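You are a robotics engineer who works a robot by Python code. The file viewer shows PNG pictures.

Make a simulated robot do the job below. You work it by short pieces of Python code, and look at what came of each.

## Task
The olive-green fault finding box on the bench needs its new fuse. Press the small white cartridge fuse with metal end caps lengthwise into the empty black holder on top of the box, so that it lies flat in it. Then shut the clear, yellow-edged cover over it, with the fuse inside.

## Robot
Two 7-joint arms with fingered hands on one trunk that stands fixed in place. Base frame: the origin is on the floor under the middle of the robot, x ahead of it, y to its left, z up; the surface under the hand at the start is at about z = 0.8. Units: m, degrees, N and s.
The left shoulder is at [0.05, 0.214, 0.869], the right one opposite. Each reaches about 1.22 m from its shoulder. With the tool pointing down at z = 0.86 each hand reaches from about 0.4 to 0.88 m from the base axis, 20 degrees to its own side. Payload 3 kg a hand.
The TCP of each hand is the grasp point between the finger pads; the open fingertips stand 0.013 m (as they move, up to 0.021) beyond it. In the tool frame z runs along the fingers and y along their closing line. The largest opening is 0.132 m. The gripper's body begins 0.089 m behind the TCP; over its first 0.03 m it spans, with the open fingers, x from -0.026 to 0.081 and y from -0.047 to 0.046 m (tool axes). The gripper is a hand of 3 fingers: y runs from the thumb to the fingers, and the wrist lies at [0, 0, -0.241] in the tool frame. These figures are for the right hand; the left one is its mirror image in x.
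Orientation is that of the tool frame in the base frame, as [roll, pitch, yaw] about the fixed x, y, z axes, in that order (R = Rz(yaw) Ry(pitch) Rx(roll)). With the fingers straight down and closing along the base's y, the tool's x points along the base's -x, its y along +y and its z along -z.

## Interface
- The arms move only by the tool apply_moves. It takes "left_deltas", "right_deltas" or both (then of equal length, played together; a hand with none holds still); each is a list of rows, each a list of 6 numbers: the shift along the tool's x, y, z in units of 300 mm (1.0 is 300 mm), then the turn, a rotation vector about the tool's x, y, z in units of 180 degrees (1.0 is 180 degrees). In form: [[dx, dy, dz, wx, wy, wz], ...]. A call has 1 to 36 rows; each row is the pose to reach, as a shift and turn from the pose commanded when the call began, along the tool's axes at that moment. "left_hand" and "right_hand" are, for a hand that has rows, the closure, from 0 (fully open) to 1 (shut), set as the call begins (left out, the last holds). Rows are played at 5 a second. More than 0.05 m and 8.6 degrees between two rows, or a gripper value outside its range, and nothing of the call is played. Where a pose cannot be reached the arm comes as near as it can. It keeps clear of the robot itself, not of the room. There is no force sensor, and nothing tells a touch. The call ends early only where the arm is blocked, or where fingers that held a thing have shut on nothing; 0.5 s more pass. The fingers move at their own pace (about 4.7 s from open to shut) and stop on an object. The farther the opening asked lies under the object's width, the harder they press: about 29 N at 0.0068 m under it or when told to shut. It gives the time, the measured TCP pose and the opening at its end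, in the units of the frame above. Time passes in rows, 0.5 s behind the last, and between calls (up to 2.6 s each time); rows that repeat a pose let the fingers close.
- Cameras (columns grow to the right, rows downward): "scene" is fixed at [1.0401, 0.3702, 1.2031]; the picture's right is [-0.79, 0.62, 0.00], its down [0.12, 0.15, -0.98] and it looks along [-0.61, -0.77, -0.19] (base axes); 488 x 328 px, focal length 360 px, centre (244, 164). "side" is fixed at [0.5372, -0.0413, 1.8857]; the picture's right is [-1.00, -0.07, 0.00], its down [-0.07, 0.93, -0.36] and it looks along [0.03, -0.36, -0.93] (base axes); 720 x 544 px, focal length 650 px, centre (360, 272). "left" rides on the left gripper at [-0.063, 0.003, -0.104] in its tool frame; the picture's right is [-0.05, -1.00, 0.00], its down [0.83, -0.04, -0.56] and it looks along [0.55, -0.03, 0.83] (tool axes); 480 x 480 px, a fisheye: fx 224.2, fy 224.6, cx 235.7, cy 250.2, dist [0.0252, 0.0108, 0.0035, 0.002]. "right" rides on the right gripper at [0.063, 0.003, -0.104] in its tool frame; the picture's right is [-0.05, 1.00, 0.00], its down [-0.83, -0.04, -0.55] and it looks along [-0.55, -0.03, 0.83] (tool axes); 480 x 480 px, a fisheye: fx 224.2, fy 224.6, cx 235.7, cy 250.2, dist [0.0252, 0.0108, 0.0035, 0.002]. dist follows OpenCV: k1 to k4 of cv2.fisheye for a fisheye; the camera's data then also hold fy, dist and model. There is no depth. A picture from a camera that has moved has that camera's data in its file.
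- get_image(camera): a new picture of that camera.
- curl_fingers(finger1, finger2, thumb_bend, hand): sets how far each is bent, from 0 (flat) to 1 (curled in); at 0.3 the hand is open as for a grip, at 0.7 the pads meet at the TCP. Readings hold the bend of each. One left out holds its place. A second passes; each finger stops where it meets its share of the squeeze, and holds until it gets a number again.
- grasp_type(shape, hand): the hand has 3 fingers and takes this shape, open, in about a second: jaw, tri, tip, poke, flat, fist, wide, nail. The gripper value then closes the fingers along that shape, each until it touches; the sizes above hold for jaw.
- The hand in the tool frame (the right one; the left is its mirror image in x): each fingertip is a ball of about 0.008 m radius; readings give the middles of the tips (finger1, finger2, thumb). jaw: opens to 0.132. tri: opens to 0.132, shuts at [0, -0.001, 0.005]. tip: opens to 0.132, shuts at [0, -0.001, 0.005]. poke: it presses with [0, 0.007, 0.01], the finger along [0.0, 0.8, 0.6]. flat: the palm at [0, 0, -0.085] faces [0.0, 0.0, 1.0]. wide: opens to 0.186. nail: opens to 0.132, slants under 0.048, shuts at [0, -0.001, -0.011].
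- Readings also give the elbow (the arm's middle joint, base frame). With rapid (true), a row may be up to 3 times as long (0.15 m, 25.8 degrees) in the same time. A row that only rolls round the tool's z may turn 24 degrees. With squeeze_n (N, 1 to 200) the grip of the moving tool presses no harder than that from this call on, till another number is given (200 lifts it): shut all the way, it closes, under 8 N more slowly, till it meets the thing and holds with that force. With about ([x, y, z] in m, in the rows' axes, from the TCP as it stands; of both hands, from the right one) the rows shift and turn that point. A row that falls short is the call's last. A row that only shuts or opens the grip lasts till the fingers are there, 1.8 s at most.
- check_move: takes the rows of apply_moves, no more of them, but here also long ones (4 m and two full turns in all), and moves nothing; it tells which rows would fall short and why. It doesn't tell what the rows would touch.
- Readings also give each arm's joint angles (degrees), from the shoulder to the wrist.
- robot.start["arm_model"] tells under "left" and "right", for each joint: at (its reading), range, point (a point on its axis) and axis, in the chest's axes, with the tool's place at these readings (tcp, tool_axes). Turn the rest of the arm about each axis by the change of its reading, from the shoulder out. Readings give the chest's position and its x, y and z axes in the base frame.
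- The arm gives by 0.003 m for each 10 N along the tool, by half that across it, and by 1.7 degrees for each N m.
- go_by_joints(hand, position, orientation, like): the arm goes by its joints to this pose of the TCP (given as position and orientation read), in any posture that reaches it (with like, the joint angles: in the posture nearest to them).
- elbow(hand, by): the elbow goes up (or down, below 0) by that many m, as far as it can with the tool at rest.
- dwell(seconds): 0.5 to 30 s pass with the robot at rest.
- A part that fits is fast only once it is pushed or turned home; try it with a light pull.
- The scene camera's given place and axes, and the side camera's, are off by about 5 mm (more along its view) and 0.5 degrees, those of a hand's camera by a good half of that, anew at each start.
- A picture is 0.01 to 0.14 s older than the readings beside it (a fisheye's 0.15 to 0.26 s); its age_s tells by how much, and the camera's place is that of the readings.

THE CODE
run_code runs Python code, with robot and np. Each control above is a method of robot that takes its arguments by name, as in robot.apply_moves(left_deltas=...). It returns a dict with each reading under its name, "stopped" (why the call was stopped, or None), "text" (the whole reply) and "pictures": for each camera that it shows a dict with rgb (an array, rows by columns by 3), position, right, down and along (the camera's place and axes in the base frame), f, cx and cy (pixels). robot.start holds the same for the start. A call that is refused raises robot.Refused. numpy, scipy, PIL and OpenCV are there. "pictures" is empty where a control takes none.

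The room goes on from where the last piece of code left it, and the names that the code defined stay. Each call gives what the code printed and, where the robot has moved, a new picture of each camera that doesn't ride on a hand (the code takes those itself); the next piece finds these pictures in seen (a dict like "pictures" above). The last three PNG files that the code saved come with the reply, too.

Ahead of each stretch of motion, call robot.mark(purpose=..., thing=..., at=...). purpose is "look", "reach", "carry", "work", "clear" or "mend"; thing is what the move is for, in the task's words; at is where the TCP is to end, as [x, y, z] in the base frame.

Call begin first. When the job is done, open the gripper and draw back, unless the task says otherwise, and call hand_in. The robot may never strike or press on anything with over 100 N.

Request:
begin()

```text
The code runs in /workdir/runs/start0.
time: 0.0
left_position: [0.4355, -0.0203, 1.2383]
left_orientation: [180.0, 0.0, 153.1]
left_width: 0.1319
left_shape: jaw
left_bend: [0.3, 0.3, 0.3]
left_fingertips: [[-0.0127, 0.0743, 0.0049], [0.012, 0.0742, 0.0055], [0.0005, -0.0756, 0.0043]]
left_joint angles: [-32.9, 3.9, 0.8, 13.6, -1.6, 38.0, 95.0]
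left_elbow: [0.2257, 0.1112, 1.5013]
right_position: [0.352, -0.401, 1.2713]
right_orientation: [179.9, 0.0, 153.1]
right_width: 0.1318
right_shape: jaw
right_bend: [0.3, 0.3, 0.3]
right_fingertips: [[0.0114, 0.0743, 0.0051], [-0.0118, 0.0734, 0.0039], [0.0004, -0.0746, 0.0038]]
right_joint angles: [22.5, -0.5, 3.9, 15.9, -8.7, 39.2, -89.4]
right_elbow: [0.1327, -0.2931, 1.5207]
chest position: [-0.0012, -0.0001, 0.9544]
chest axes: [[1.0, 0.0, 0.0], [0.0, 1.0, 0.0], [0.0, 0.0, 1.0]]
at 0 s; pictures: scene, side
```

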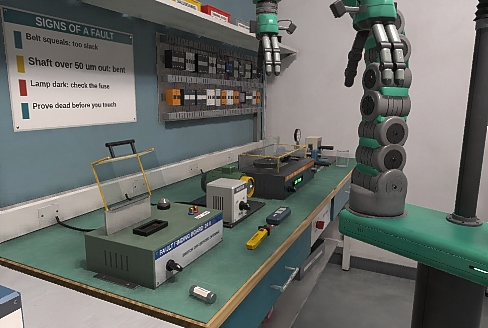

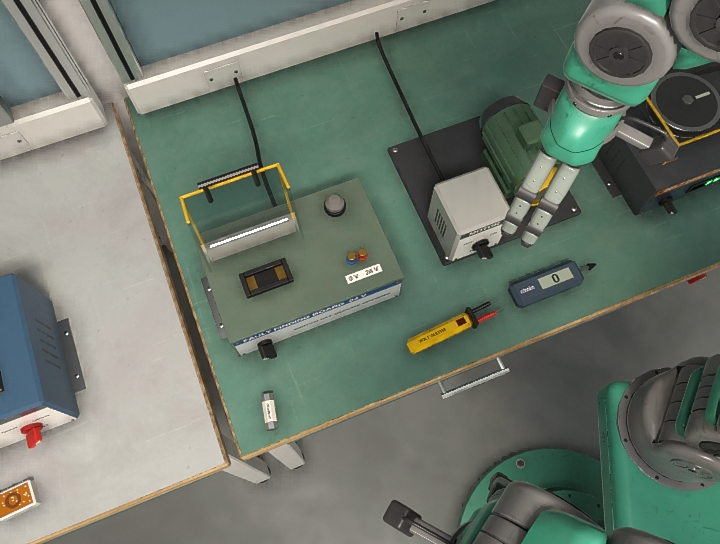

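```python
import numpy as np, cv2
from PIL import Image
print(robot.start.keys())
print(robot.start['text'])
print(robot.start['arm_model'])
P={}
for c in ['scene','side','left','right']:
    r=robot.get_image(camera=c)
    P[c]=r['pictures'][c]
    print(c,{k:v for k,v in P[c].items() if k!='rgb'})
def crop(p,box,s,name):
    im=Image.fromarray(p['rgb'] if isinstance(p,dict) else p).crop(box)
    im=im.resize((im.width*s,im.height*s),Image.BICUBIC); im.save(name)
crop(P['side'],(160,140,420,450),4,'a.png')
crop(P['scene'],(70,125,270,325),5,'b.png')
Image.fromarray(np.hstack([P['left']['rgb'],P['right']['rgb']])).save('c.png')
```

```text
dict_keys(['stopped', 'text', 'time', 'left_position', 'left_orientation', 'left_width', 'left_shape', 'left_bend', 'left_fingertips', 'left_joint angles', 'left_elbow', 'right_position', 'right_orientation', 'right_width', 'right_shape', 'right_bend', 'right_fingertips', 'right_joint angles', 'right_elbow', 'chest position', 'chest axes', 'pictures', 'arm_model'])
time: 0.0
left_position: [0.4355, -0.0203, 1.2383]
left_orientation: [180.0, 0.0, 153.1]
left_width: 0.1319
left_shape: jaw
left_bend: [0.3, 0.3, 0.3]
left_fingertips: [[-0.0127, 0.0743, 0.0049], [0.012, 0.0742, 0.0055], [0.0005, -0.0756, 0.0043]]
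left_joint angles: [-32.9, 3.9, 0.8, 13.6, -1.6, 38.0, 95.0]
left_elbow: [0.2257, 0.1112, 1.5013]
right_position: [0.352, -0.401, 1.2713]
right_orientation: [179.9, 0.0, 153.1]
right_width: 0.1318
right_shape: jaw
right_bend: [0.3, 0.3, 0.3]
right_fingertips: [[0.0114, 0.0743, 0.0051], [-0.0118, 0.0734, 0.0039], [0.0004, -0.0746, 0.0038]]
right_joint angles: [22.5, -0.5, 3.9, 15.9, -8.7, 39.2, -89.4]
right_elbow: [0.1327, -0.2931, 1.5207]
chest position: [-0.0012, -0.0001, 0.9544]
chest axes: [[1.0, 0.0, 0.0], [0.0, 1.0, 0.0], [0.0, 0.0, 1.0]]
{'left': {'at': [-32.86, 3.93, 0.76, 13.58, -1.64, 37.96, 94.98], 'range': [[-141.0, 141.0], [-24.0, 37.0], [-36.0, 36.0], [-17.0, 37.0], [-164.0, 164.0], [-39.0, 39.0], [-172.0, 172.0]], 'point': [[0.05, 0.2137, -0.085], [0.0631, 0.2053, 0.1506], [0.0896, 0.1894, 0.299], [0.2243, 0.1111, 0.5465], [0.2831, 0.0745, 0.5772], [0.4359, -0.0205, 0.5255], [0.4359, -0.0205, 0.4655]], 'axis': [[0.0, 0.0, 1.0], [1.6276, 2.5201, 0.0], [-1.6447, 1.0622, 0.4084], [2.151, 3.3708, -0.1045], [-0.7764, 0.4829, -0.405], [1.5843, 2.5475, 0.0004], [0.0, -0.0001, 1.0]], 'slides': [False, False, False, False, False, False, False], 'tcp': [0.4359, -0.0205, 0.2842], 'tool_axes': [[-0.8918, 0.4525, 0.0001], [0.4525, 0.8918, 0.0001], [0.0, 0.0001, -1.0]]}, 'right': {'at': [22.45, -0.49, 3.87, 15.9, -8.74, 39.21, -89.43], 'range': [[-141.0, 141.0], [-24.0, 37.0], [-36.0, 36.0], [-17.0, 37.0], [-164.0, 164.0], [-39.0, 39.0], [-172.0, 172.0]], 'point': [[0.05, -0.2138, -0.085], [0.0482, -0.213, 0.1515], [0.0427, -0.2163, 0.3028], [0.1308, -0.2911, 0.5673], [0.1909, -0.3209, 0.6024], [0.3523, -0.4008, 0.5588], [0.3523, -0.4008, 0.4988]], 'axis': [[0.0, 0.0, -1.0], [1.1457, 2.7726, 0.0], [1.8478, -0.7636, 0.051], [1.501, 3.6684, 0.5385], [0.7942, -0.393, 0.4635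], [1.3306, 2.6888, 0.0], [-0.0003, 0.0001, -1.0]], 'slides': [False, False, False, False, False, False, False], 'tcp': [0.3523, -0.4007, 0.3175], 'tool_axes': [[-0.8918, 0.4524, 0.0003], [0.4524, 0.8918, 0.0], [-0.0003, 0.0001, -1.0]]}}
scene {'position': array([1.0401, 0.3702, 1.2031]), 'right': array([-0.7868,  0.6172,  0.    ]), 'down': array([ 0.1151,  0.1467, -0.9825]), 'along': array([-0.6064, -0.773 , -0.1865]), 'f': 359.7, 'cx': 244.0, 'cy': 164.0, 'age_s': 0.101}
side {'position': array([ 0.5372, -0.0413,  1.8857]), 'right': array([-0.9974, -0.0727,  0.    ]), 'down': array([-0.0679,  0.9314, -0.3577]), 'along': array([ 0.026 , -0.3567, -0.9338]), 'f': 649.7, 'cx': 360.0, 'cy': 272.0, 'age_s': 0.131}
left {'position': array([ 0.4935, -0.0466,  1.3418]), 'right': array([-4.053e-01, -9.142e-01, -9.000e-04]), 'down': array([-0.761 ,  0.3368,  0.5544]), 'along': array([-0.5066,  0.2255, -0.8322]), 'f': 224.2, 'cx': 235.7, 'cy': 250.2, 'fy': 224.6, 'dist': array([0.0252, 0.0108, 0.0035, 0.002 ]), 'model': 'fisheye', 'age_s': 0.222}
right {'position': array([ 0.2966, -0.3691,  1.3745]), 'right': array([0.498 , 0.8672, 0.0016]), 'down': array([ 0.7203, -0.4147,  0.5561]), 'along': array([ 0.483 , -0.2758, -0.8311]), 'f': 224.2, 'cx': 235.7, 'cy': 250.2, 'fy': 224.6, 'dist': array([0.0252, 0.0108, 0.0035, 0.002 ]), 'model': 'fisheye', 'age_s': 0.175}
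at 0 s; pictures: a.png, b.png, c.png
```

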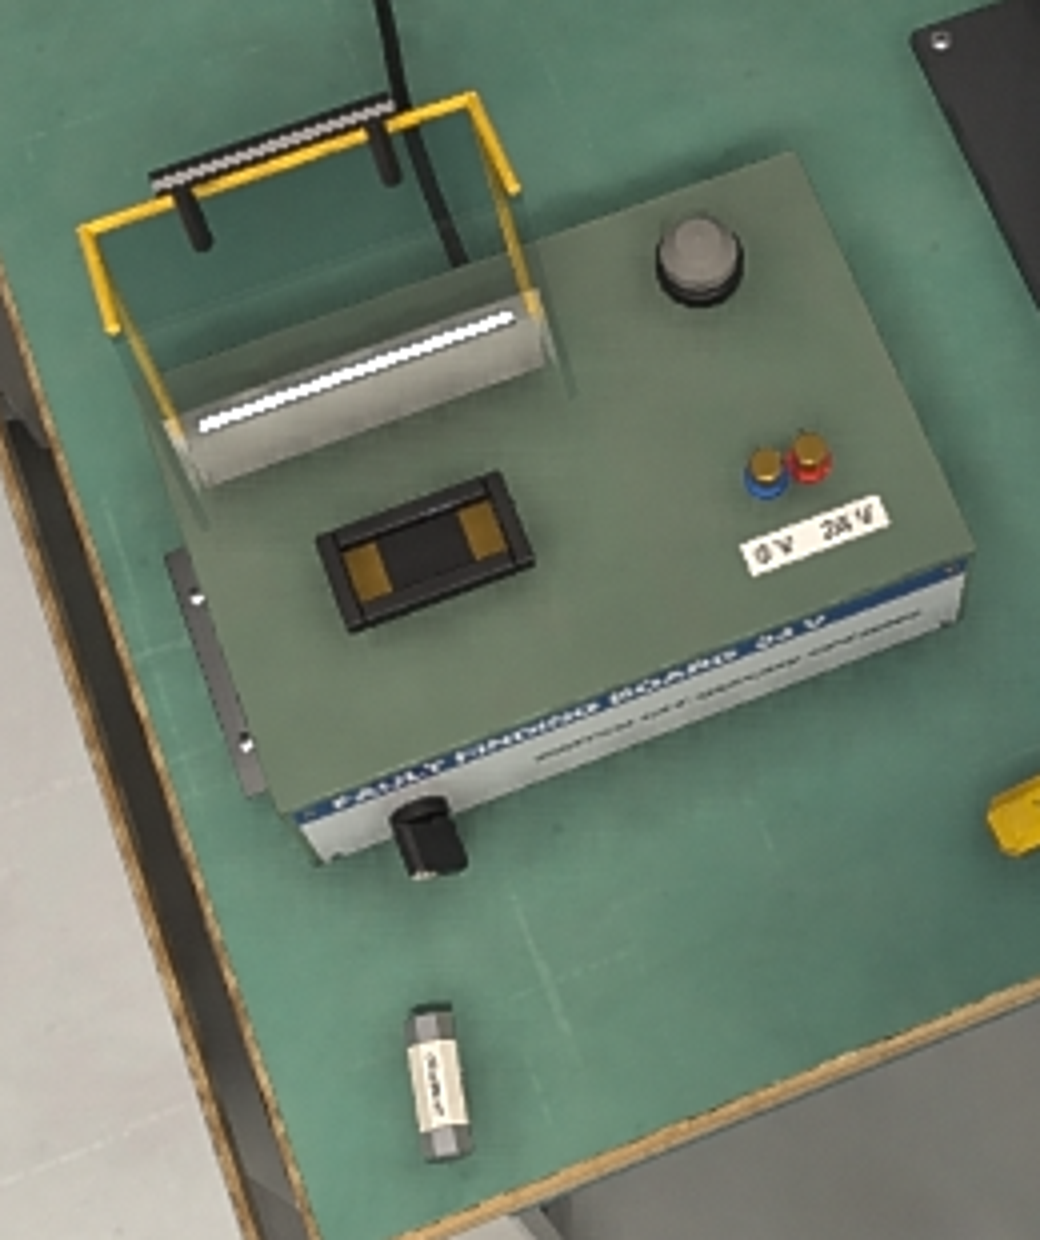

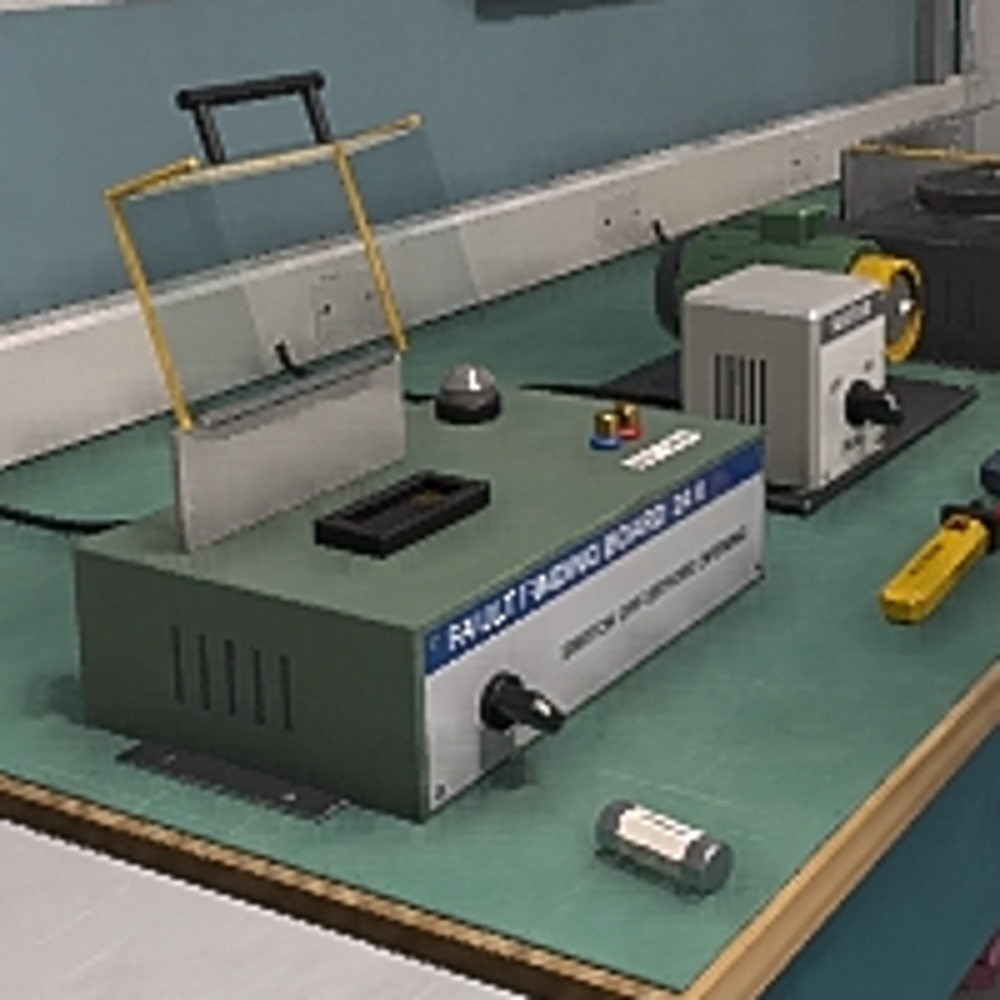

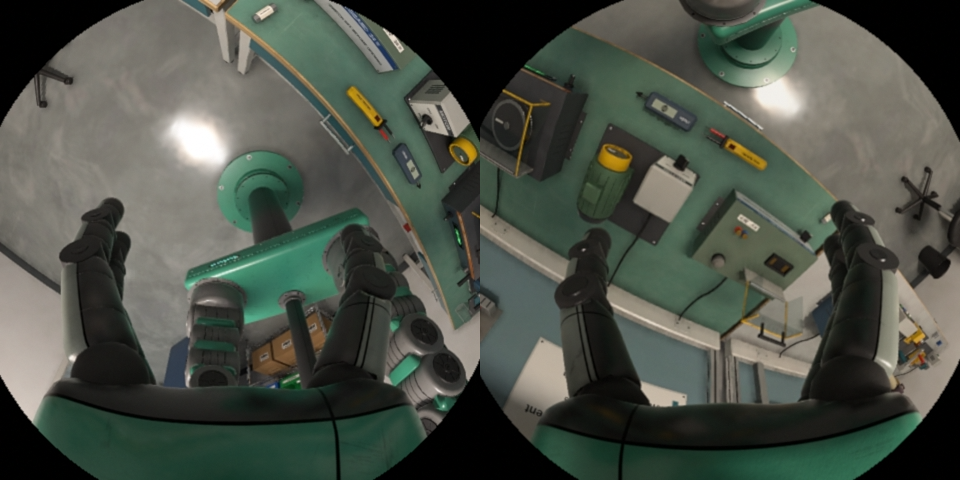

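```python
from scipy.spatial.transform import Rotation as Rot
np.set_printoptions(precision=4,suppress=True)
def ray(p,u,v):
    if p.get('model')=='fisheye':
        K=np.array([[p['f'],0,p['cx']],[0,p['fy'],p['cy']],[0,0,1]])
        x,y=cv2.fisheye.undistortPoints(np.array([[[u,v]]],float),K,np.array(p['dist'],float))[0,0]
    else:
        x=(u-p['cx'])/p['f'];y=(v-p['cy'])/p['f']
    d=x*np.array(p['right'])+y*np.array(p['down'])+np.array(p['along'])
    return np.array(p['position']),d/np.linalg.norm(d)
def proj(p,X):
    X=np.atleast_2d(X)-np.array(p['position'])
    c=np.stack([X@p['right'],X@p['down'],X@p['along']],1)
    if p.get('model')=='fisheye':
        r=np.hypot(c[:,0],c[:,1]);th=np.arctan2(r,c[:,2]);k=p['dist']
        td=th*(1+k[0]*th**2+k[1]*th**4+k[2]*th**6+k[3]*th**8)
        return np.stack([p['cx']+p['f']*td*c[:,0]/r,p['cy']+p['fy']*td*c[:,1]/r],1)
    return np.stack([p['cx']+p['f']*c[:,0]/c[:,2],p['cy']+p['f']*c[:,1]/c[:,2]],1)
def tri(rs):
    A=np.zeros((3,3));b=np.zeros(3)
    for o,d in rs:
        M=np.eye(3)-np.outer(d,d);A+=M;b+=M@o
    X=np.linalg.solve(A,b)
    return X,[round(float(np.linalg.norm(np.cross(X-o,d))),4) for o,d in rs]
def onz(p,u,v,z):
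    o,d=ray(p,u,v);return o+d*(z-o[2])/d[2]
S=lambda x,y:ray(P['side'],160+x/4,140+y/4)
C=lambda x,y:ray(P['scene'],70+x/5,125+y/5)
pts={'boxFL':((283,815),(418,630)),'boxFR':((975,550),(765,428)),'boxFLbot':((320,865),(422,822)),
'hBL':((317,537),(317,522)),'hFL':((350,622),(383,535)),'hFR':((535,555),(490,482)),'hBR':((497,470),(428,470)),
'fuse':((437,1085),(665,845)),'covL':((85,232),(110,197)),'covR':((472,97),(335,145)),'covLf':((113,332),(195,163)),'covRf':((517,192),(418,122)),
'handL':((152,185),(180,100)),'handR':((393,102),(322,80)),'hingeL':((178,440),(187,427)),'hingeR':((537,315),(403,347)),'lamp':((700,250),(468,385)),'post':((766,463),(607,415))}
T={}
for k,(a,b) in pts.items():
    T[k],e=tri([S(*a),C(*b)]);print(k,T[k],e)
crop(P['side'],(240,380,300,440),14,'a.png')
crop(P['side'],(230,245,305,310),14,'b.png')
crop(P['right'],(200,170,380,360),5,'c.png')
```

```text
boxFL [ 0.7594 -0.2863  0.8909] [0.0006, 0.0006]
boxFR [ 0.4939 -0.4185  0.8893] [0.0014, 0.0014]
boxFLbot [ 0.7605 -0.2875  0.8049] [0.0014, 0.0014]
hBL [ 0.7586 -0.3981  0.9036] [0.0004, 0.0004]
hFL [ 0.741  -0.3635  0.9036] [0.0003, 0.0003]
hFR [ 0.6711 -0.3978  0.9031] [0.0009, 0.0009]
hBR [ 0.6891 -0.4322  0.904 ] [0.0007, 0.0007]
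fuse [ 0.6978 -0.1977  0.8135] [0.0008, 0.0008]
covL [ 0.823  -0.453   1.0542] [0.0011, 0.0011]
covR [ 0.6924 -0.518   1.0557] [0.0004, 0.0004]
covLf [ 0.8    -0.4058  1.0735] [0.0012, 0.0012]
covRf [ 0.6683 -0.4715  1.0712] [0.0006, 0.0006]
handL [ 0.7896 -0.4527  1.0946] [0.0007, 0.0007]
handR [ 0.7103 -0.4905  1.0943] [0.0019, 0.0019]
hingeL [ 0.8072 -0.4162  0.9539] [0.0, 0.0]
hingeR [ 0.6754 -0.4814  0.953 ] [0.0018, 0.0018]
lamp [ 0.6159 -0.5364  0.9089] [0.0006, 0.0006]
post [ 0.5807 -0.4423  0.9081] [0.0006, 0.0006]
at 0 s; pictures: a.png, b.png, c.png
```

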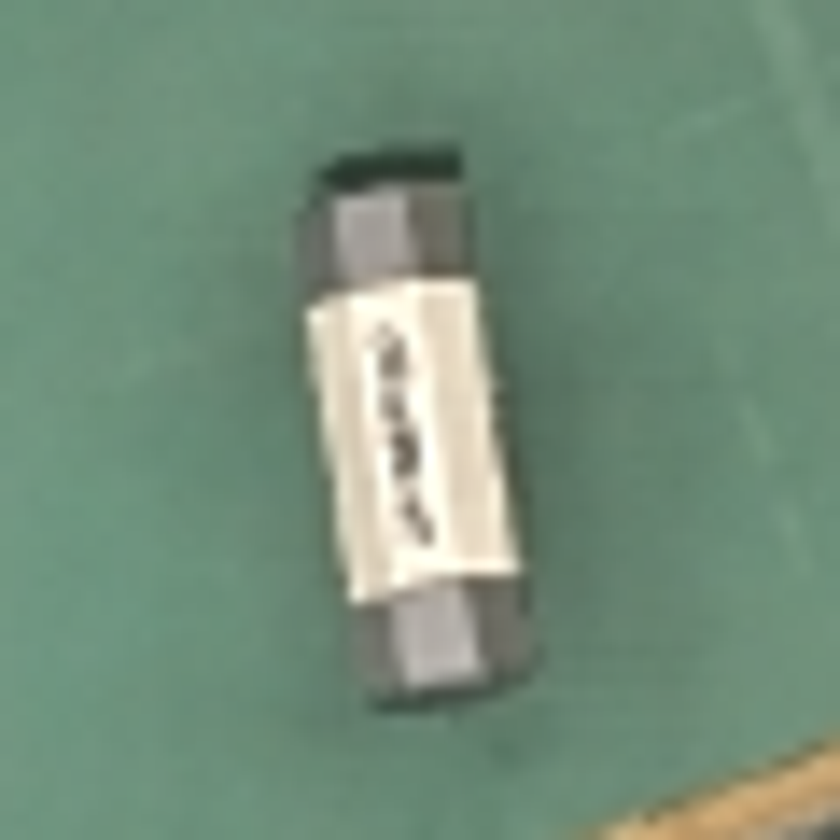

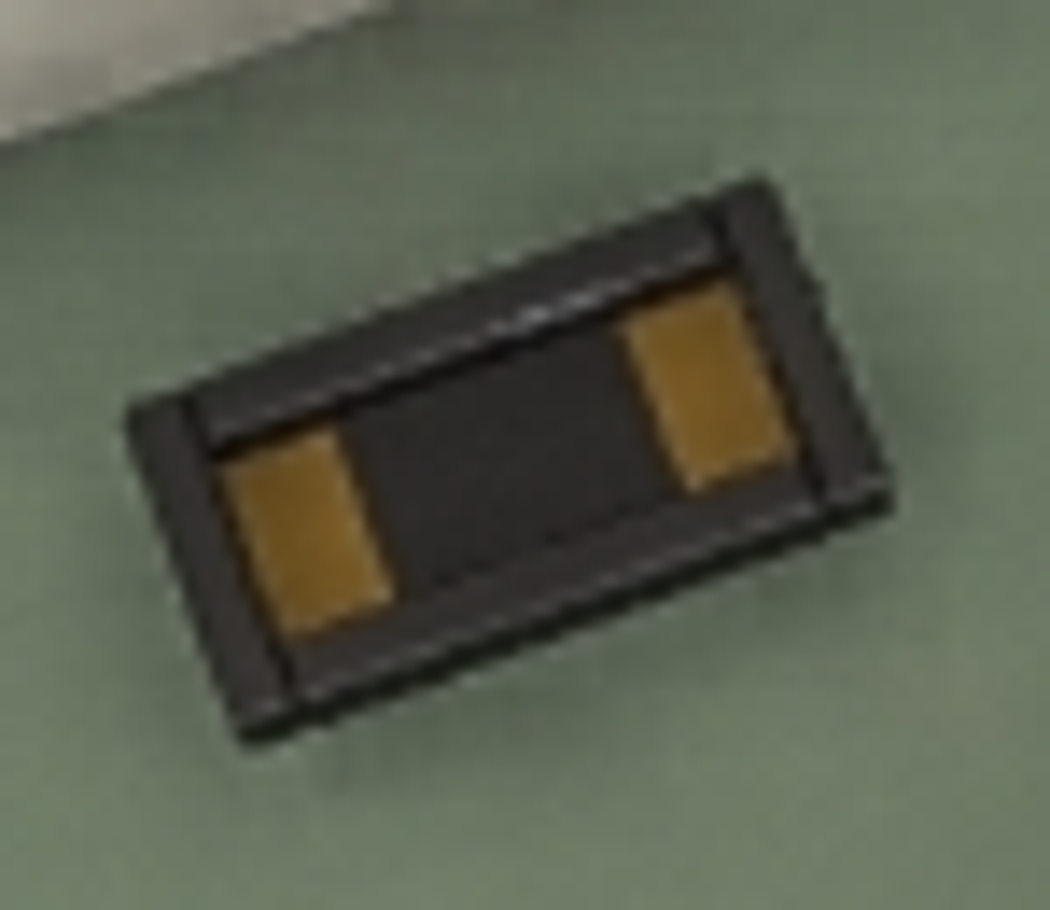

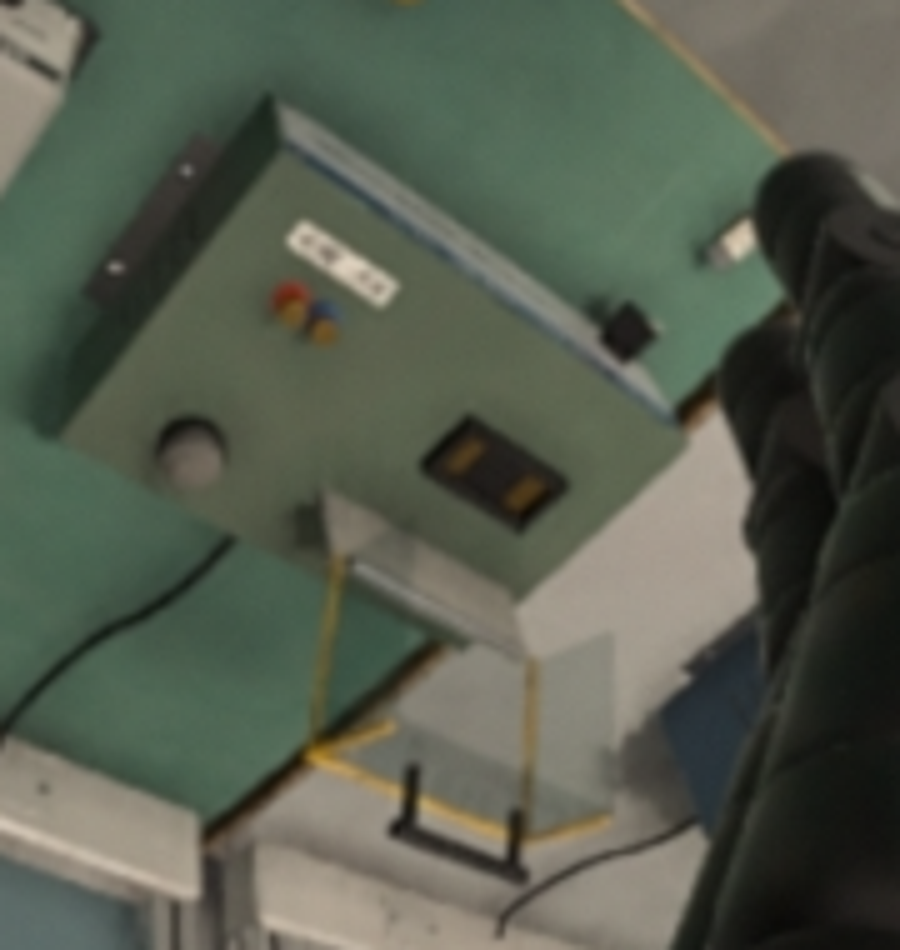

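```python
def avg(cam,n=6):
    ps=[robot.get_image(camera=cam)['pictures'][cam] for _ in range(n)]
    p=dict(ps[-1]);p['rgb']=np.mean([q['rgb'].astype(float) for q in ps],0).round().astype(np.uint8);return p
P0={c:avg(c) for c in ['scene','side','left','right']}
f=lambda x,y,z:onz(P['side'],240+x/14,380+y/14,z)
a,b=f(372,192,.823),f(443,685,.823);print(a,b,(a+b)/2,np.linalg.norm(a-b),np.degrees(np.arctan2(*(b-a)[1::-1])))
a,b=f(305,312,.817),f(476,283,.817);print(np.linalg.norm(a-b))
c,d=f(352,603,.817),f(522,572,.817);print(np.linalg.norm(c-d),(a+b+c+d)/4,np.degrees(np.arctan2(*(c+d-b-a)[1::-1])))
h=lambda x,y,z=.9035:onz(P['side'],230+x/14,245+y/14,z)
cs=np.array([h(122,408),h(770,172),h(893,480),h(240,728)]);H=cs.mean(0);print(cs,H)
ang=np.radians(26.5);U=np.array([np.cos(ang),np.sin(ang),0]);V=np.array([-np.sin(ang),np.cos(ang),0]);Z=np.array([0,0,1.])
B=np.stack([U,V,Z],1)
for q in [(192,395),(715,205),(822,495),(292,695)]: print((h(*q)-H)@B)
for q in [(220,460),(335,425),(395,595),(285,638),(622,320),(735,280),(795,455),(690,495)]: print('brass',(h(*q,.894)-H)@B)
for k in T: print(k,(T[k]-H)@B)
def pose(r,hand='right'):
    return np.array(r[hand+'_position']),Rot.from_euler('xyz',r[hand+'_orientation'],degrees=True).as_matrix()
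def draw(p,box,s,name,pts=(),lines=(),gamma=1):
    im=Image.fromarray(p['rgb']).crop(box);im=np.array(im.resize((im.width*s,im.height*s),Image.BICUBIC))
    if gamma!=1: im=(255*(im/255.)**gamma).astype(np.uint8)
    g=lambda X:(proj(p,X)-np.array(box[:2]))*s
    for X in pts:
        q=g(X)[0];cv2.circle(im,(int(q[0]),int(q[1])),3,(255,0,0),-1)
    for L in lines:
        cv2.polylines(im,[(g(np.array(L))*16).astype(np.int32)],False,(255,0,255),1,cv2.LINE_AA,4)
    Image.fromarray(im).save(name)
pl,Rl=pose(robot.start,'left');pr,Rr=pose(robot.start)
draw(P0['scene'],(320,0,430,100),9,'a.png',pts=[pl+Rl@np.array([0,y,z]) for y in(-.046,0,.046) for z in (0,-.089,-.138)]+[pl+Rl@np.array(t) for t in robot.start['left_fingertips']])
draw(P0['side'],(480,20,700,260),4,'b.png',pts=[pr+Rr@np.array([0,y,z]) for y in(-.046,0,.046) for z in (0,-.089,-.138,-.18,-.241)]+[pr+Rr@np.array(t) for t in robot.start['right_fingertips']])
draw(P0['scene'],(230,0,320,90),10,'c.png',pts=[pr+Rr@np.array([0,y,z]) for y in(-.046,0,.046) for z in (0,-.089,-.138,-.18)]+[pr+Rr@np.array(t) for t in robot.start['right_fingertips']])
```

```text
[ 0.7036 -0.2237  0.823 ] [ 0.6885 -0.1682  0.823 ] [ 0.696  -0.1959  0.823 ] 0.05748085808637225 105.23590092174501
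0.020107123326000453
0.01979736189121985 [ 0.6961 -0.1962  0.817 ] 106.13191504521744
[[ 0.7599 -0.3985  0.9035]
 [ 0.6886 -0.4332  0.9035]
 [ 0.6701 -0.3962  0.9035]
 [ 0.741  -0.3608  0.9035]] [ 0.7149 -0.3972  0.9035]
[ 0.0317 -0.0197  0.    ]
[-0.0323 -0.0191  0.    ]
[-0.0315  0.0195  0.    ]
[0.0329 0.0194 0.    ]
brass [ 0.0316 -0.0148 -0.0095]
brass [ 0.0178 -0.0139 -0.0095]
brass [ 0.0182  0.0087 -0.0095]
brass [ 0.0317  0.0088 -0.0095]
brass [-0.0176 -0.0136 -0.0095]
brass [-0.0315 -0.0133 -0.0095]
brass [-0.0306  0.01   -0.0095]
brass [-0.0176  0.01   -0.0095]
boxFL [ 0.0893  0.0794 -0.0126]
boxFR [-0.2073  0.0796 -0.0142]
boxFLbot [ 0.0898  0.0779 -0.0986]
hBL [ 0.0387 -0.0203  0.0001]
hFL [0.0384 0.0185 0.0001]
hFR [-0.0395  0.019  -0.0004]
hBR [-0.0387 -0.0198  0.0005]
fuse [ 0.0737  0.1862 -0.09  ]
covL [ 0.0719 -0.0982  0.1507]
covR [-0.074  -0.0981  0.1522]
covLf [ 0.0723 -0.0457  0.17  ]
covRf [-0.0749 -0.0457  0.1677]
handL [ 0.0421 -0.083   0.1911]
handR [-0.0458 -0.0814  0.1908]
hingeL [ 0.0741 -0.0582  0.0504]
hingeR [-0.0729 -0.0577  0.0495]
lamp [-0.1507 -0.0804  0.0054]
post [-0.1402  0.0195  0.0046]
at 0 s; pictures: a.png, b.png, c.png
```

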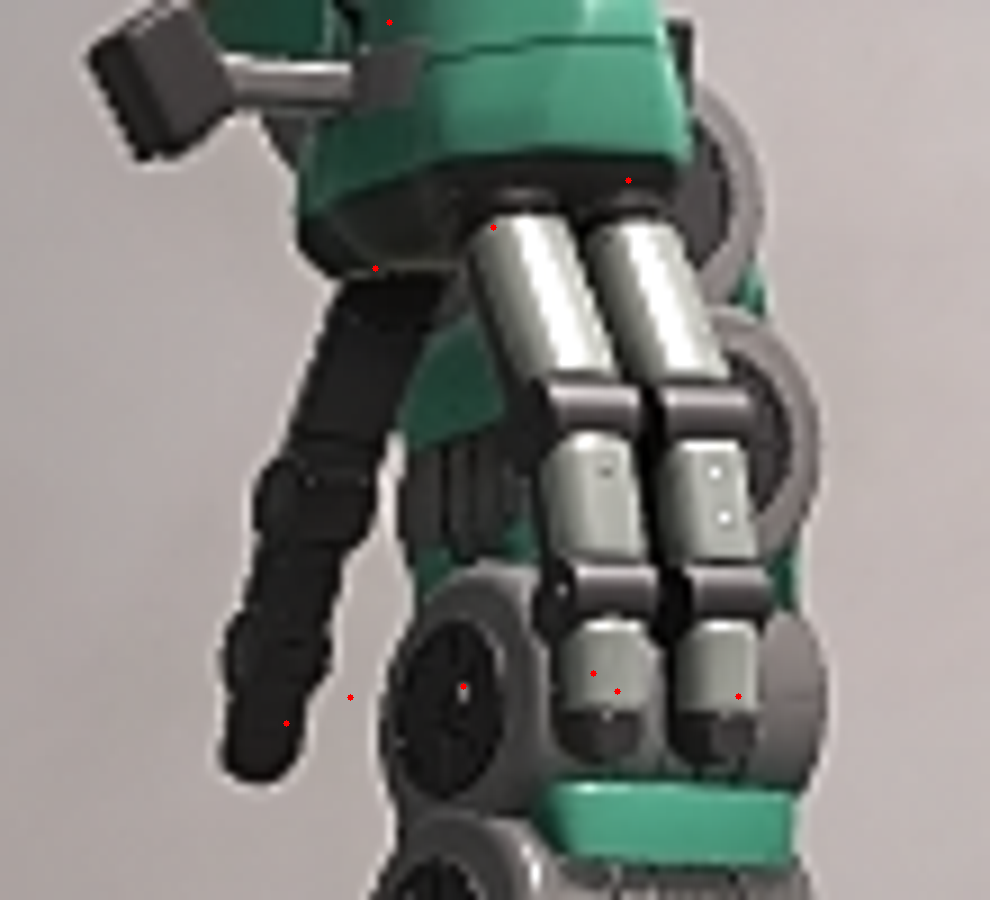

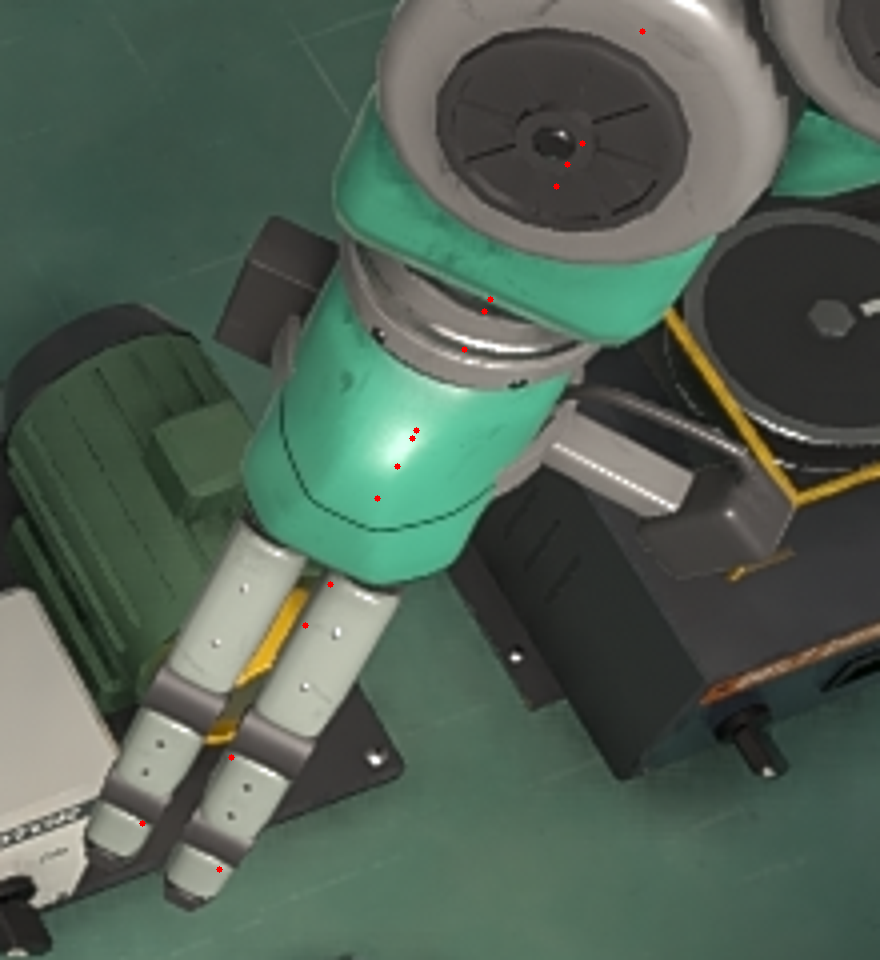

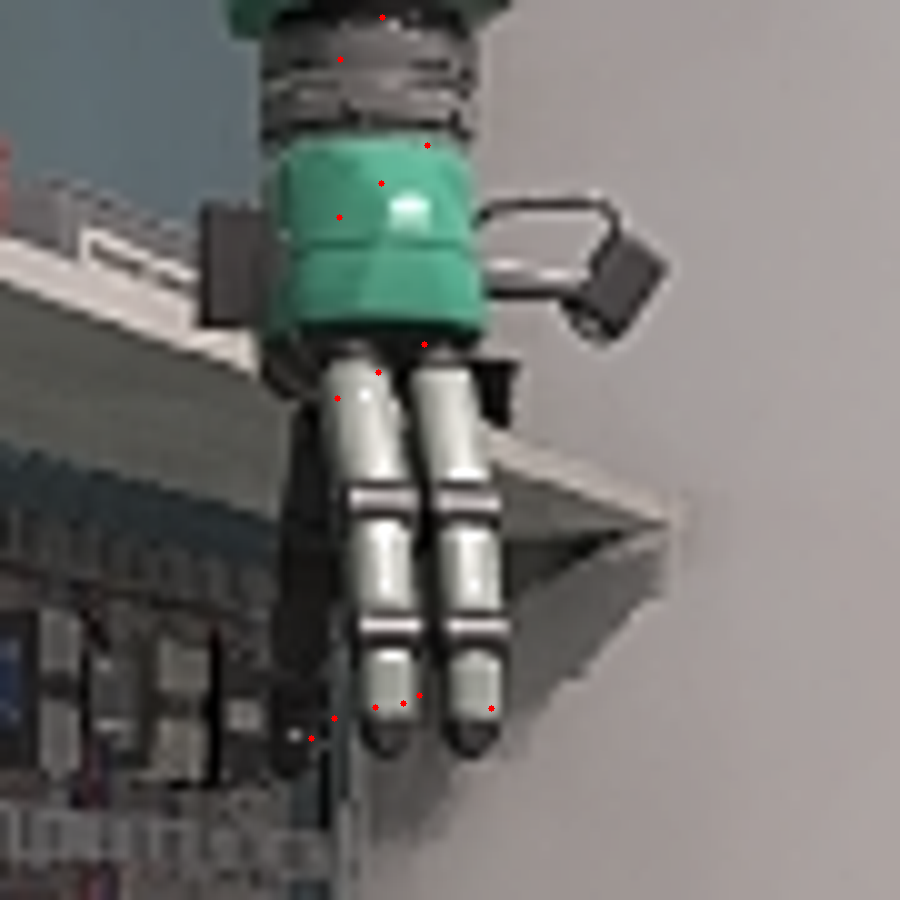

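```python
from scipy.spatial.transform import Slerp
def Rdown(yaw): return Rot.from_euler('xyz',[180,0,yaw],degrees=True).as_matrix()
def Rbox(yaw,tilt): return Rot.from_rotvec(-U*np.radians(tilt)).as_matrix()@Rdown(yaw)  # wrist leans to +V
cmd=[np.array([0.3521,-0.4009,1.2715]),Rdown(153.1)]
def rows_of(poses,base=None):
    p0,R0=base or cmd
    return [list(map(float,np.r_[R0.T@(p-p0)/.3,Rot.from_matrix(R0.T@R).as_rotvec()/np.pi])) for p,R in poses]
def ease(n):
    t=np.arange(1,n+1)/n;return t*t*(3-2*t)
def bez(ctrl,R0,R1,n,rspan=(0,1)):
    ctrl=np.array(ctrl);ts=np.linspace(0,1,400)
    from scipy.special import comb
    k=len(ctrl)-1
    c=sum(comb(k,i)*(ts**i*(1-ts)**(k-i))[:,None]*ctrl[i] for i in range(k+1))
    L=np.r_[0,np.cumsum(np.linalg.norm(np.diff(c,axis=0),axis=1))]+ts*1e-9
    sl=Slerp([0,1],Rot.from_matrix([R0,R1]));out=[]
    for s in ease(n):
        out.append((np.array([np.interp(s*L[-1],L,c[:,j]) for j in range(3)]),sl(float(np.clip((s-rspan[0])/(rspan[1]-rspan[0]),0,1))).as_matrix()))
    return out
def steps(poses):
    ps=[tuple(cmd)]+list(poses)
    return max(np.linalg.norm(a[0]-b[0]) for a,b in zip(ps,ps[1:])),max(np.degrees(Rot.from_matrix(a[1].T@b[1]).magnitude()) for a,b in zip(ps,ps[1:]))
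def show(r):
    print('stopped',r['stopped'],{k:v for k,v in r.items() if k.startswith('right') or k=='time'})
def go(poses,**kw):
    global last
    r=robot.apply_moves(right_deltas=rows_of(poses),**kw)
    cmd[0],cmd[1]=poses[-1][0].copy(),poses[-1][1].copy()
    show(r);p,R=pose(r);print('meas-cmd',p-cmd[0],np.degrees(Rot.from_matrix(R@cmd[1].T).as_rotvec()))
    if r['stopped']: print(r['text'])
    last=r;return r
print(Rbox(26.5,20)[:,2]@B)
F=np.array([0.696,-0.196,0.8135])
for yaw in (26.5,206.5):
    ps=[(F+[0,0,.08],Rdown(105.7)),(F+[0,0,.01],Rdown(105.7)),(F+[0,0,.14],Rdown(105.7)),(H+[0,0,.04],Rbox(yaw,5)),(H+[0,0,.01],Rbox(yaw,5)),(H+V*.05+Z*.2,Rbox(yaw,5)),(H-V*.082+Z*.2,Rbox(yaw,0)),(H+V*.04+Z*.15,Rbox(yaw,20)),(H+V*.085+Z*.025,Rbox(yaw,45))]
    print(yaw,robot.check_move(right_deltas=rows_of(ps))['text'])
```

```text
[-0.     -0.342  -0.9397]
26.5 right hand would fall short: row 7, 9 (row 7: joint 6 at its end (1 is at the shoulder); short by 0.069 m and 3.0 degrees; another posture of the arm reaches the last pose)
right fingertips at the last pose, as now bent (base frame): [[0.713, -0.366, 0.977], [0.691, -0.376, 0.977], [0.655, -0.276, 0.872]]
206.5 right hand would fall short: row 7, 9 (row 7: joint 6 at its end (1 is at the shoulder); short by 0.071 m and 3.0 degrees; another posture of the arm reaches the last pose)
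right fingertips at the last pose, as now bent (base frame): [[0.644, -0.283, 0.872], [0.666, -0.272, 0.872], [0.702, -0.371, 0.978]]
at 0 s; pictures: scene, side
```

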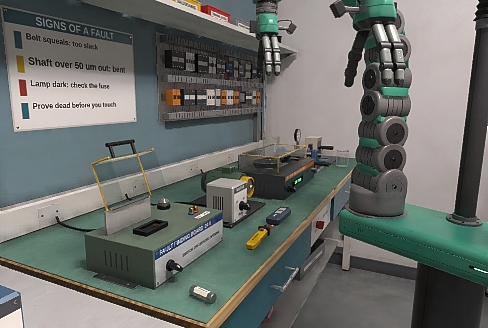

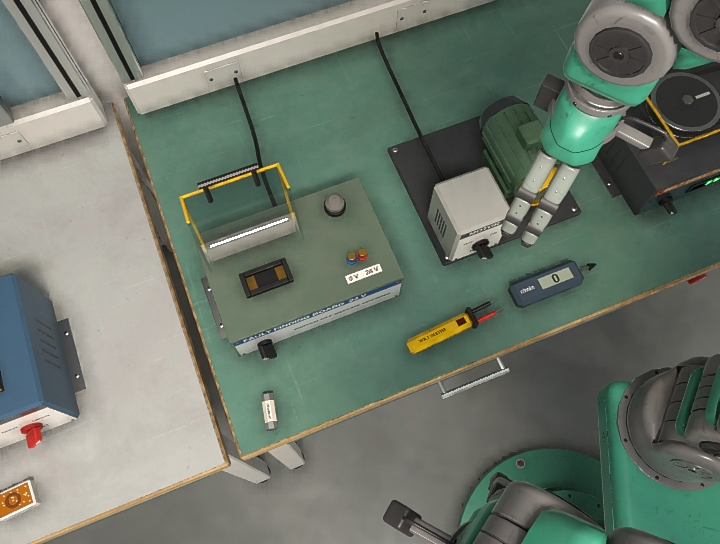

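```python
am=robot.start['arm_model']['right'];chest=np.array(robot.start['chest position'])
def fk(q,allp=False):
    R=np.eye(3);t=np.zeros(3);pts=[]
    for i in range(7):
        a=np.array(am['axis'][i]);p=np.array(am['point'][i]);pts.append(R@p+t+chest)
        Ri=Rot.from_rotvec(a*np.radians(q[i]-am['at'][i])).as_matrix()
        t=t+R@(p-Ri@p);R=R@Ri
    out=(R@np.array(am['tcp'])+t+chest,R@np.array(am['tool_axes']).T)
    return (*out,pts) if allp else out
from scipy.optimize import least_squares
rg=np.array(am['range'])
def ik(p,R,q0):
    def e(q):
        a,b=fk(q);return np.r_[(a-p)*1000,np.degrees(Rot.from_matrix(b@R.T).as_rotvec())*3,(q-q0)*.01*np.array([1,3,2,4,1,3,1])]
    s=least_squares(e,np.clip(q0,rg[:,0]+.01,rg[:,1]-.01),bounds=(rg[:,0],rg[:,1]));return s.x,np.linalg.norm(s.fun[:6])
HG=H-V*.058+Z*.05
def hpos(a,r=.143): return HG+r*(V*np.cos(np.radians(a))+Z*np.sin(np.radians(a)))
np.set_printoptions(precision=4,suppress=True,linewidth=160)
for yaw in (26.5,206.5):
    q=np.array(am['at'])
    for nm,p,R in [('pick',F,Rdown(105.7)),('hold',H+Z*.01,Rbox(yaw,5))]+[(f'h{a} t{t}',hpos(a),Rbox(yaw,t)) for a,t in [(100,10),(100,20),(100,30),(100,45),(100,60),(70,45),(40,45),(10,45),(-12,45),(-12,30),(-12,20)]]:
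        q,e=ik(p,R,q);print(yaw,nm,q.round(1),round(e,1))
for yaw in (26.5,206.5):
  for t0,t1 in [(25,45),(35,35),(45,45),(45,30)]:
    ps=[(F+[0,0,.01],Rdown(105.7)),(F+[0,0,.14],Rdown(105.7)),(H+[0,0,.01],Rbox(yaw,5)),(H+V*.05+Z*.2,Rbox(yaw,t0))]+[(hpos(a),Rbox(yaw,t)) for a,t in zip(np.linspace(100,-12,9),np.linspace(t0,t1,9))]
    print(yaw,t0,t1,robot.check_move(right_deltas=rows_of(ps))['text'].split('\n')[0])
```

```text
26.5 pick [ -5.3  22.2   2.2   5.   -1.8  31.1 -14.6] 0.0
26.5 hold [12.2 22.9  0.4 -2.3 -4.6 39.  48.3] 1.4
26.5 h100 t10 [16.7 18.7 -0.5 -3.1 -8.  39.  42.1] 44.7
26.5 h100 t20 [ 15.2  19.   -1.9  -3.2 -15.1  38.2  42. ] 27.8
26.5 h100 t30 [ 13.2  19.2  -3.1  -2.8 -22.8  36.9  43. ] 11.8
26.5 h100 t45 [ 13.7  23.   -7.3  -8.3 -38.7  38.4  38.6] 0.0
26.5 h100 t60 [ 13.   26.2 -10.6 -11.3 -55.2  35.9  35.4] 0.0
26.5 h70 t45 [-18.4  24.5   7.9 -11.7 -52.   39.   26.3] 0.0
26.5 h40 t45 [-36.8  26.2  16.  -13.5 -55.   39.   25.3] 0.0
26.5 h10 t45 [-48.3  29.   22.3 -14.4 -49.4  39.   30.5] 0.0
26.5 h-12 t45 [-50.4  31.6  24.4 -14.8 -41.8  39.   36.4] 0.0
26.5 h-12 t30 [-50.6  26.9  27.7 -11.3 -37.3  39.   33.6] 0.0
26.5 h-12 t20 [-46.2  23.9  27.4  -8.5 -35.4  39.   33.4] 0.0
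206.5 pick [ -5.3  22.2   2.2   5.   -1.8  31.1 -14.6] 0.0
206.5 hold [  12.4   22.9    0.3   -2.3   -4.6   39.  -131.6] 1.4
206.5 h100 t10 [  16.7   18.7   -0.5   -3.1   -8.    39.  -137.9] 44.8
206.5 h100 t20 [  15.2   19.    -1.9   -3.2  -15.1   38.2 -138. ] 27.9
206.5 h100 t30 [  13.2   19.2   -3.1   -2.8  -22.8   36.9 -137. ] 11.9
206.5 h100 t45 [  13.7   23.    -7.3   -8.3  -38.7   38.4 -141.3] 0.0
206.5 h100 t60 [  13.1   26.2  -10.6  -11.3  -55.2   35.9 -144.6] 0.0
206.5 h70 t45 [ -18.3   24.5    7.8  -11.7  -52.    39.  -153.7] 0.0
206.5 h40 t45 [ -36.7   26.2   16.   -13.4  -55.    39.  -154.7] 0.0
206.5 h10 t45 [ -48.3   29.    22.3  -14.4  -49.4   39.  -149.5] 0.0
206.5 h-12 t45 [ -50.4   31.6   24.4  -14.8  -41.8   39.  -143.6] 0.0
206.5 h-12 t30 [ -50.5   26.9   27.7  -11.3  -37.3   39.  -146.4] 0.0
206.5 h-12 t20 [ -46.2   23.9   27.4   -8.5  -35.4   39.  -146.6] 0.0
26.5 25 45 right hand would fall short: row 10 (row 10: the arm would meet the other arm; short by 0.006 m and 0.0 degrees; another posture of the arm reaches the last pose)
26.5 35 35 right hand would fall short: row 11 (row 11: the arm would meet the other arm; short by 0.02 m and 0.0 degrees; another posture of the arm reaches the last pose)
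26.5 45 45 right hand would fall short: row 4 (row 4: the arm would meet the other arm; short by 0.004 m and 1.0 degrees; another posture of the arm reaches the last pose)
26.5 45 30 right hand would fall short: row 4 (row 4: the arm would meet the other arm; short by 0.004 m and 1.0 degrees; another posture of the arm reaches the last pose)
206.5 25 45 right hand would fall short: row 11 (row 11: the arm would meet the other arm; short by 0.031 m and 2.0 degrees; another posture of the arm reaches the last pose)
206.5 35 35 right hand would fall short: row 11 (row 11: the arm would meet the other arm; short by 0.007 m and 0.0 degrees; another posture of the arm reaches the last pose)
206.5 45 45 right hand would fall short: row 9 (row 9: the arm would meet the other arm; short by 0.009 m and 0.0 degrees; another posture of the arm reaches the last pose)
206.5 45 30 every row is in reach
at 0 s; pictures: scene, side
```

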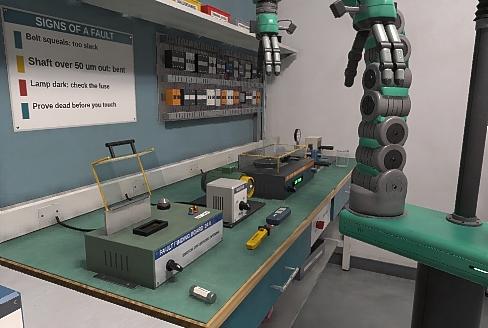

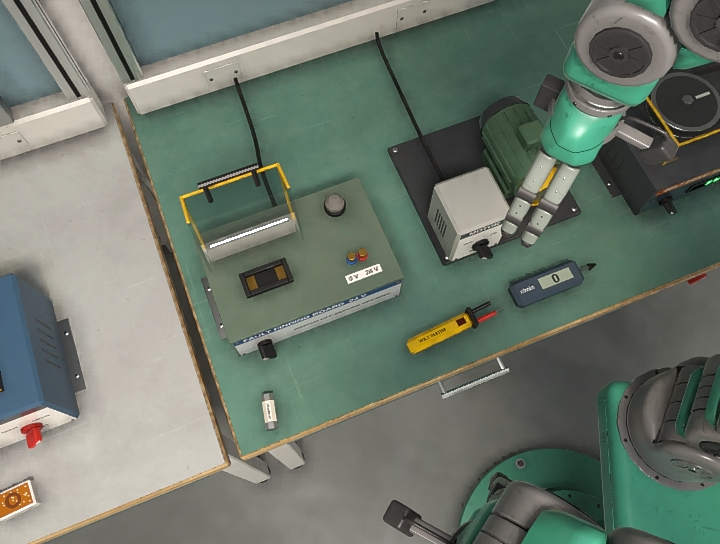

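```python
tgt=np.array([0.696,-0.196,0.875])
ps=bez([cmd[0],[0.62,-0.22,1.16],[0.696,-0.196,1.02],tgt],cmd[1],Rdown(105.7),22,(0,.85))
print(steps(ps));ck=robot.check_move(right_deltas=rows_of(ps))['text'];print(ck)
if 'every row' in ck:
    robot.mark(purpose='reach',thing='white cartridge fuse',at=[0.696,-0.196,0.823])
    r=go(ps,right_hand=0.66)
    P1={c:avg(c) for c in ['scene','side','left','right']}
    p,R=pose(r)
    draw(P1['right'],(0,0,480,480),2,'a.png',pts=[F,H,p]+[p+R@np.array(t) for t in r['right_fingertips']]+list(T.values()))
    r1=r
```

```text
(np.float64(0.04117731168210734), np.float64(3.791664825208824))
every row is in reach
right fingertips at the last pose, as now bent (base frame): [[0.764, -0.164, 0.87], [0.771, -0.187, 0.87], [0.624, -0.216, 0.871]]
stopped None {'time': 4.8, 'right_position': [0.6956, -0.1959, 0.8746], 'right_orientation': [180.0, -0.1, 105.8], 'right_width': 0.0452, 'right_shape': 'jaw', 'right_bend': [0.56, 0.56, 0.56], 'right_fingertips': [[0.0129, 0.031, 0.0056], [-0.0108, 0.0307, 0.0048], [-0.0003, -0.031, 0.0043]], 'right_joint angles': [11.5, 14.8, -10.9, 16.5, 16.6, 22.8, -17.9], 'right_elbow': [0.4835, -0.1876, 1.2909], "right joints allow a turn about the tool's z of": [190.0, -160.0]}
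meas-cmd [-0.0004  0.0001 -0.0004] [0.0962 0.0271 0.1   ]
at 5 s; pictures: scene, side, a.png
```

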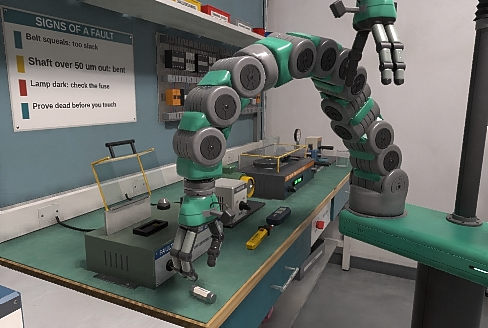

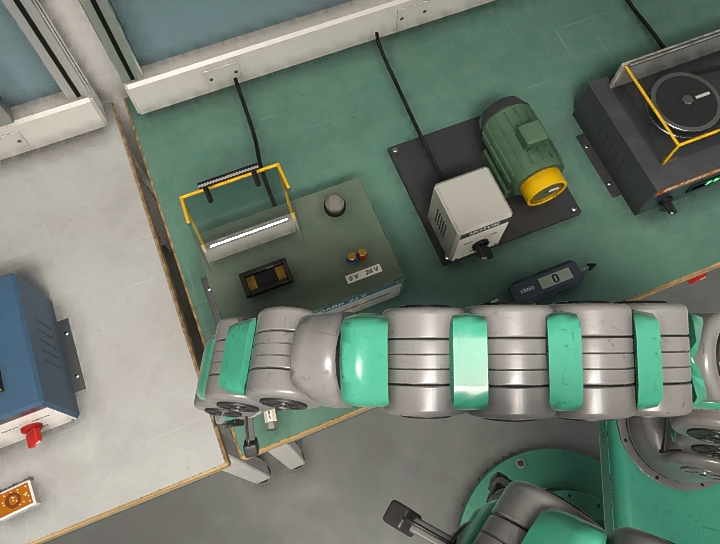

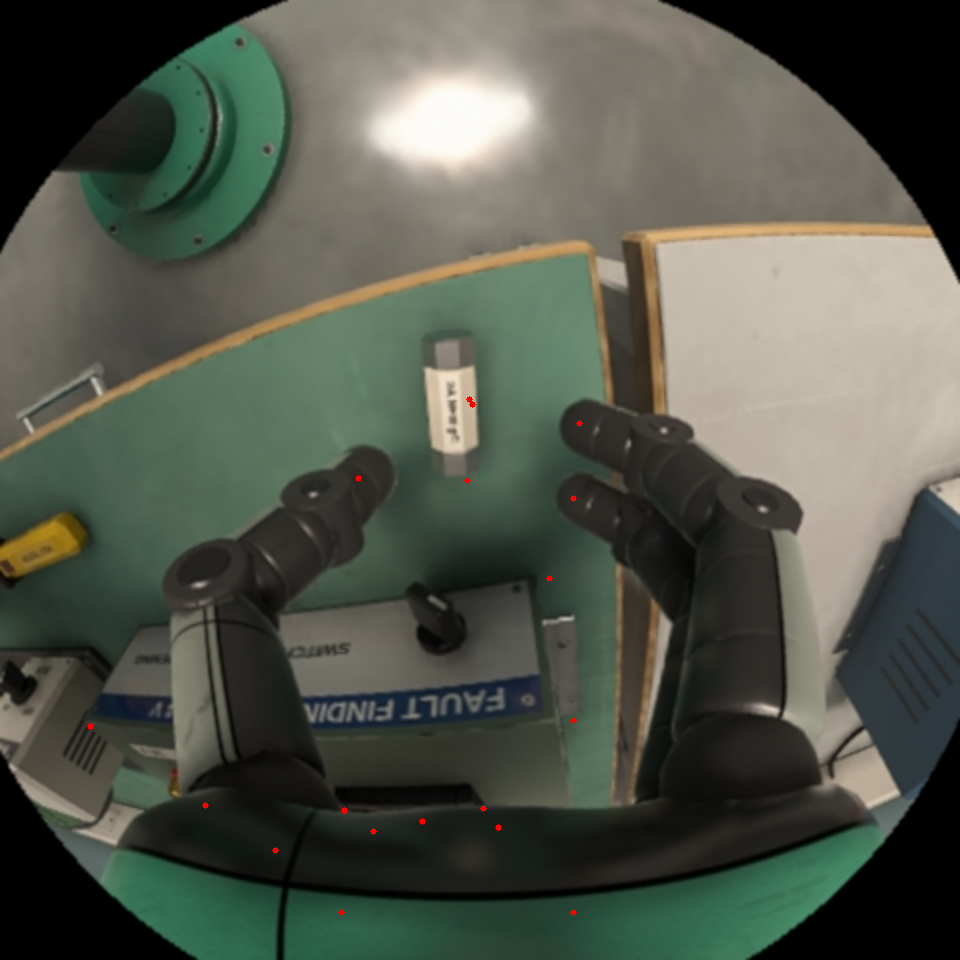

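```python
p,R=pose(r1)
tips1=[p+R@np.array(t) for t in r1['right_fingertips']]
draw(P1['right'],(150,150,330,280),6,'a.png',gamma=.7)
draw(P1['right'],(30,270,310,420),4,'b.png',gamma=.6)
draw(P1['scene'],(145,190,245,315),8,'c.png',pts=tips1,gamma=.7)
```

```text
at 5 s; pictures: a.png, b.png, c.png
```

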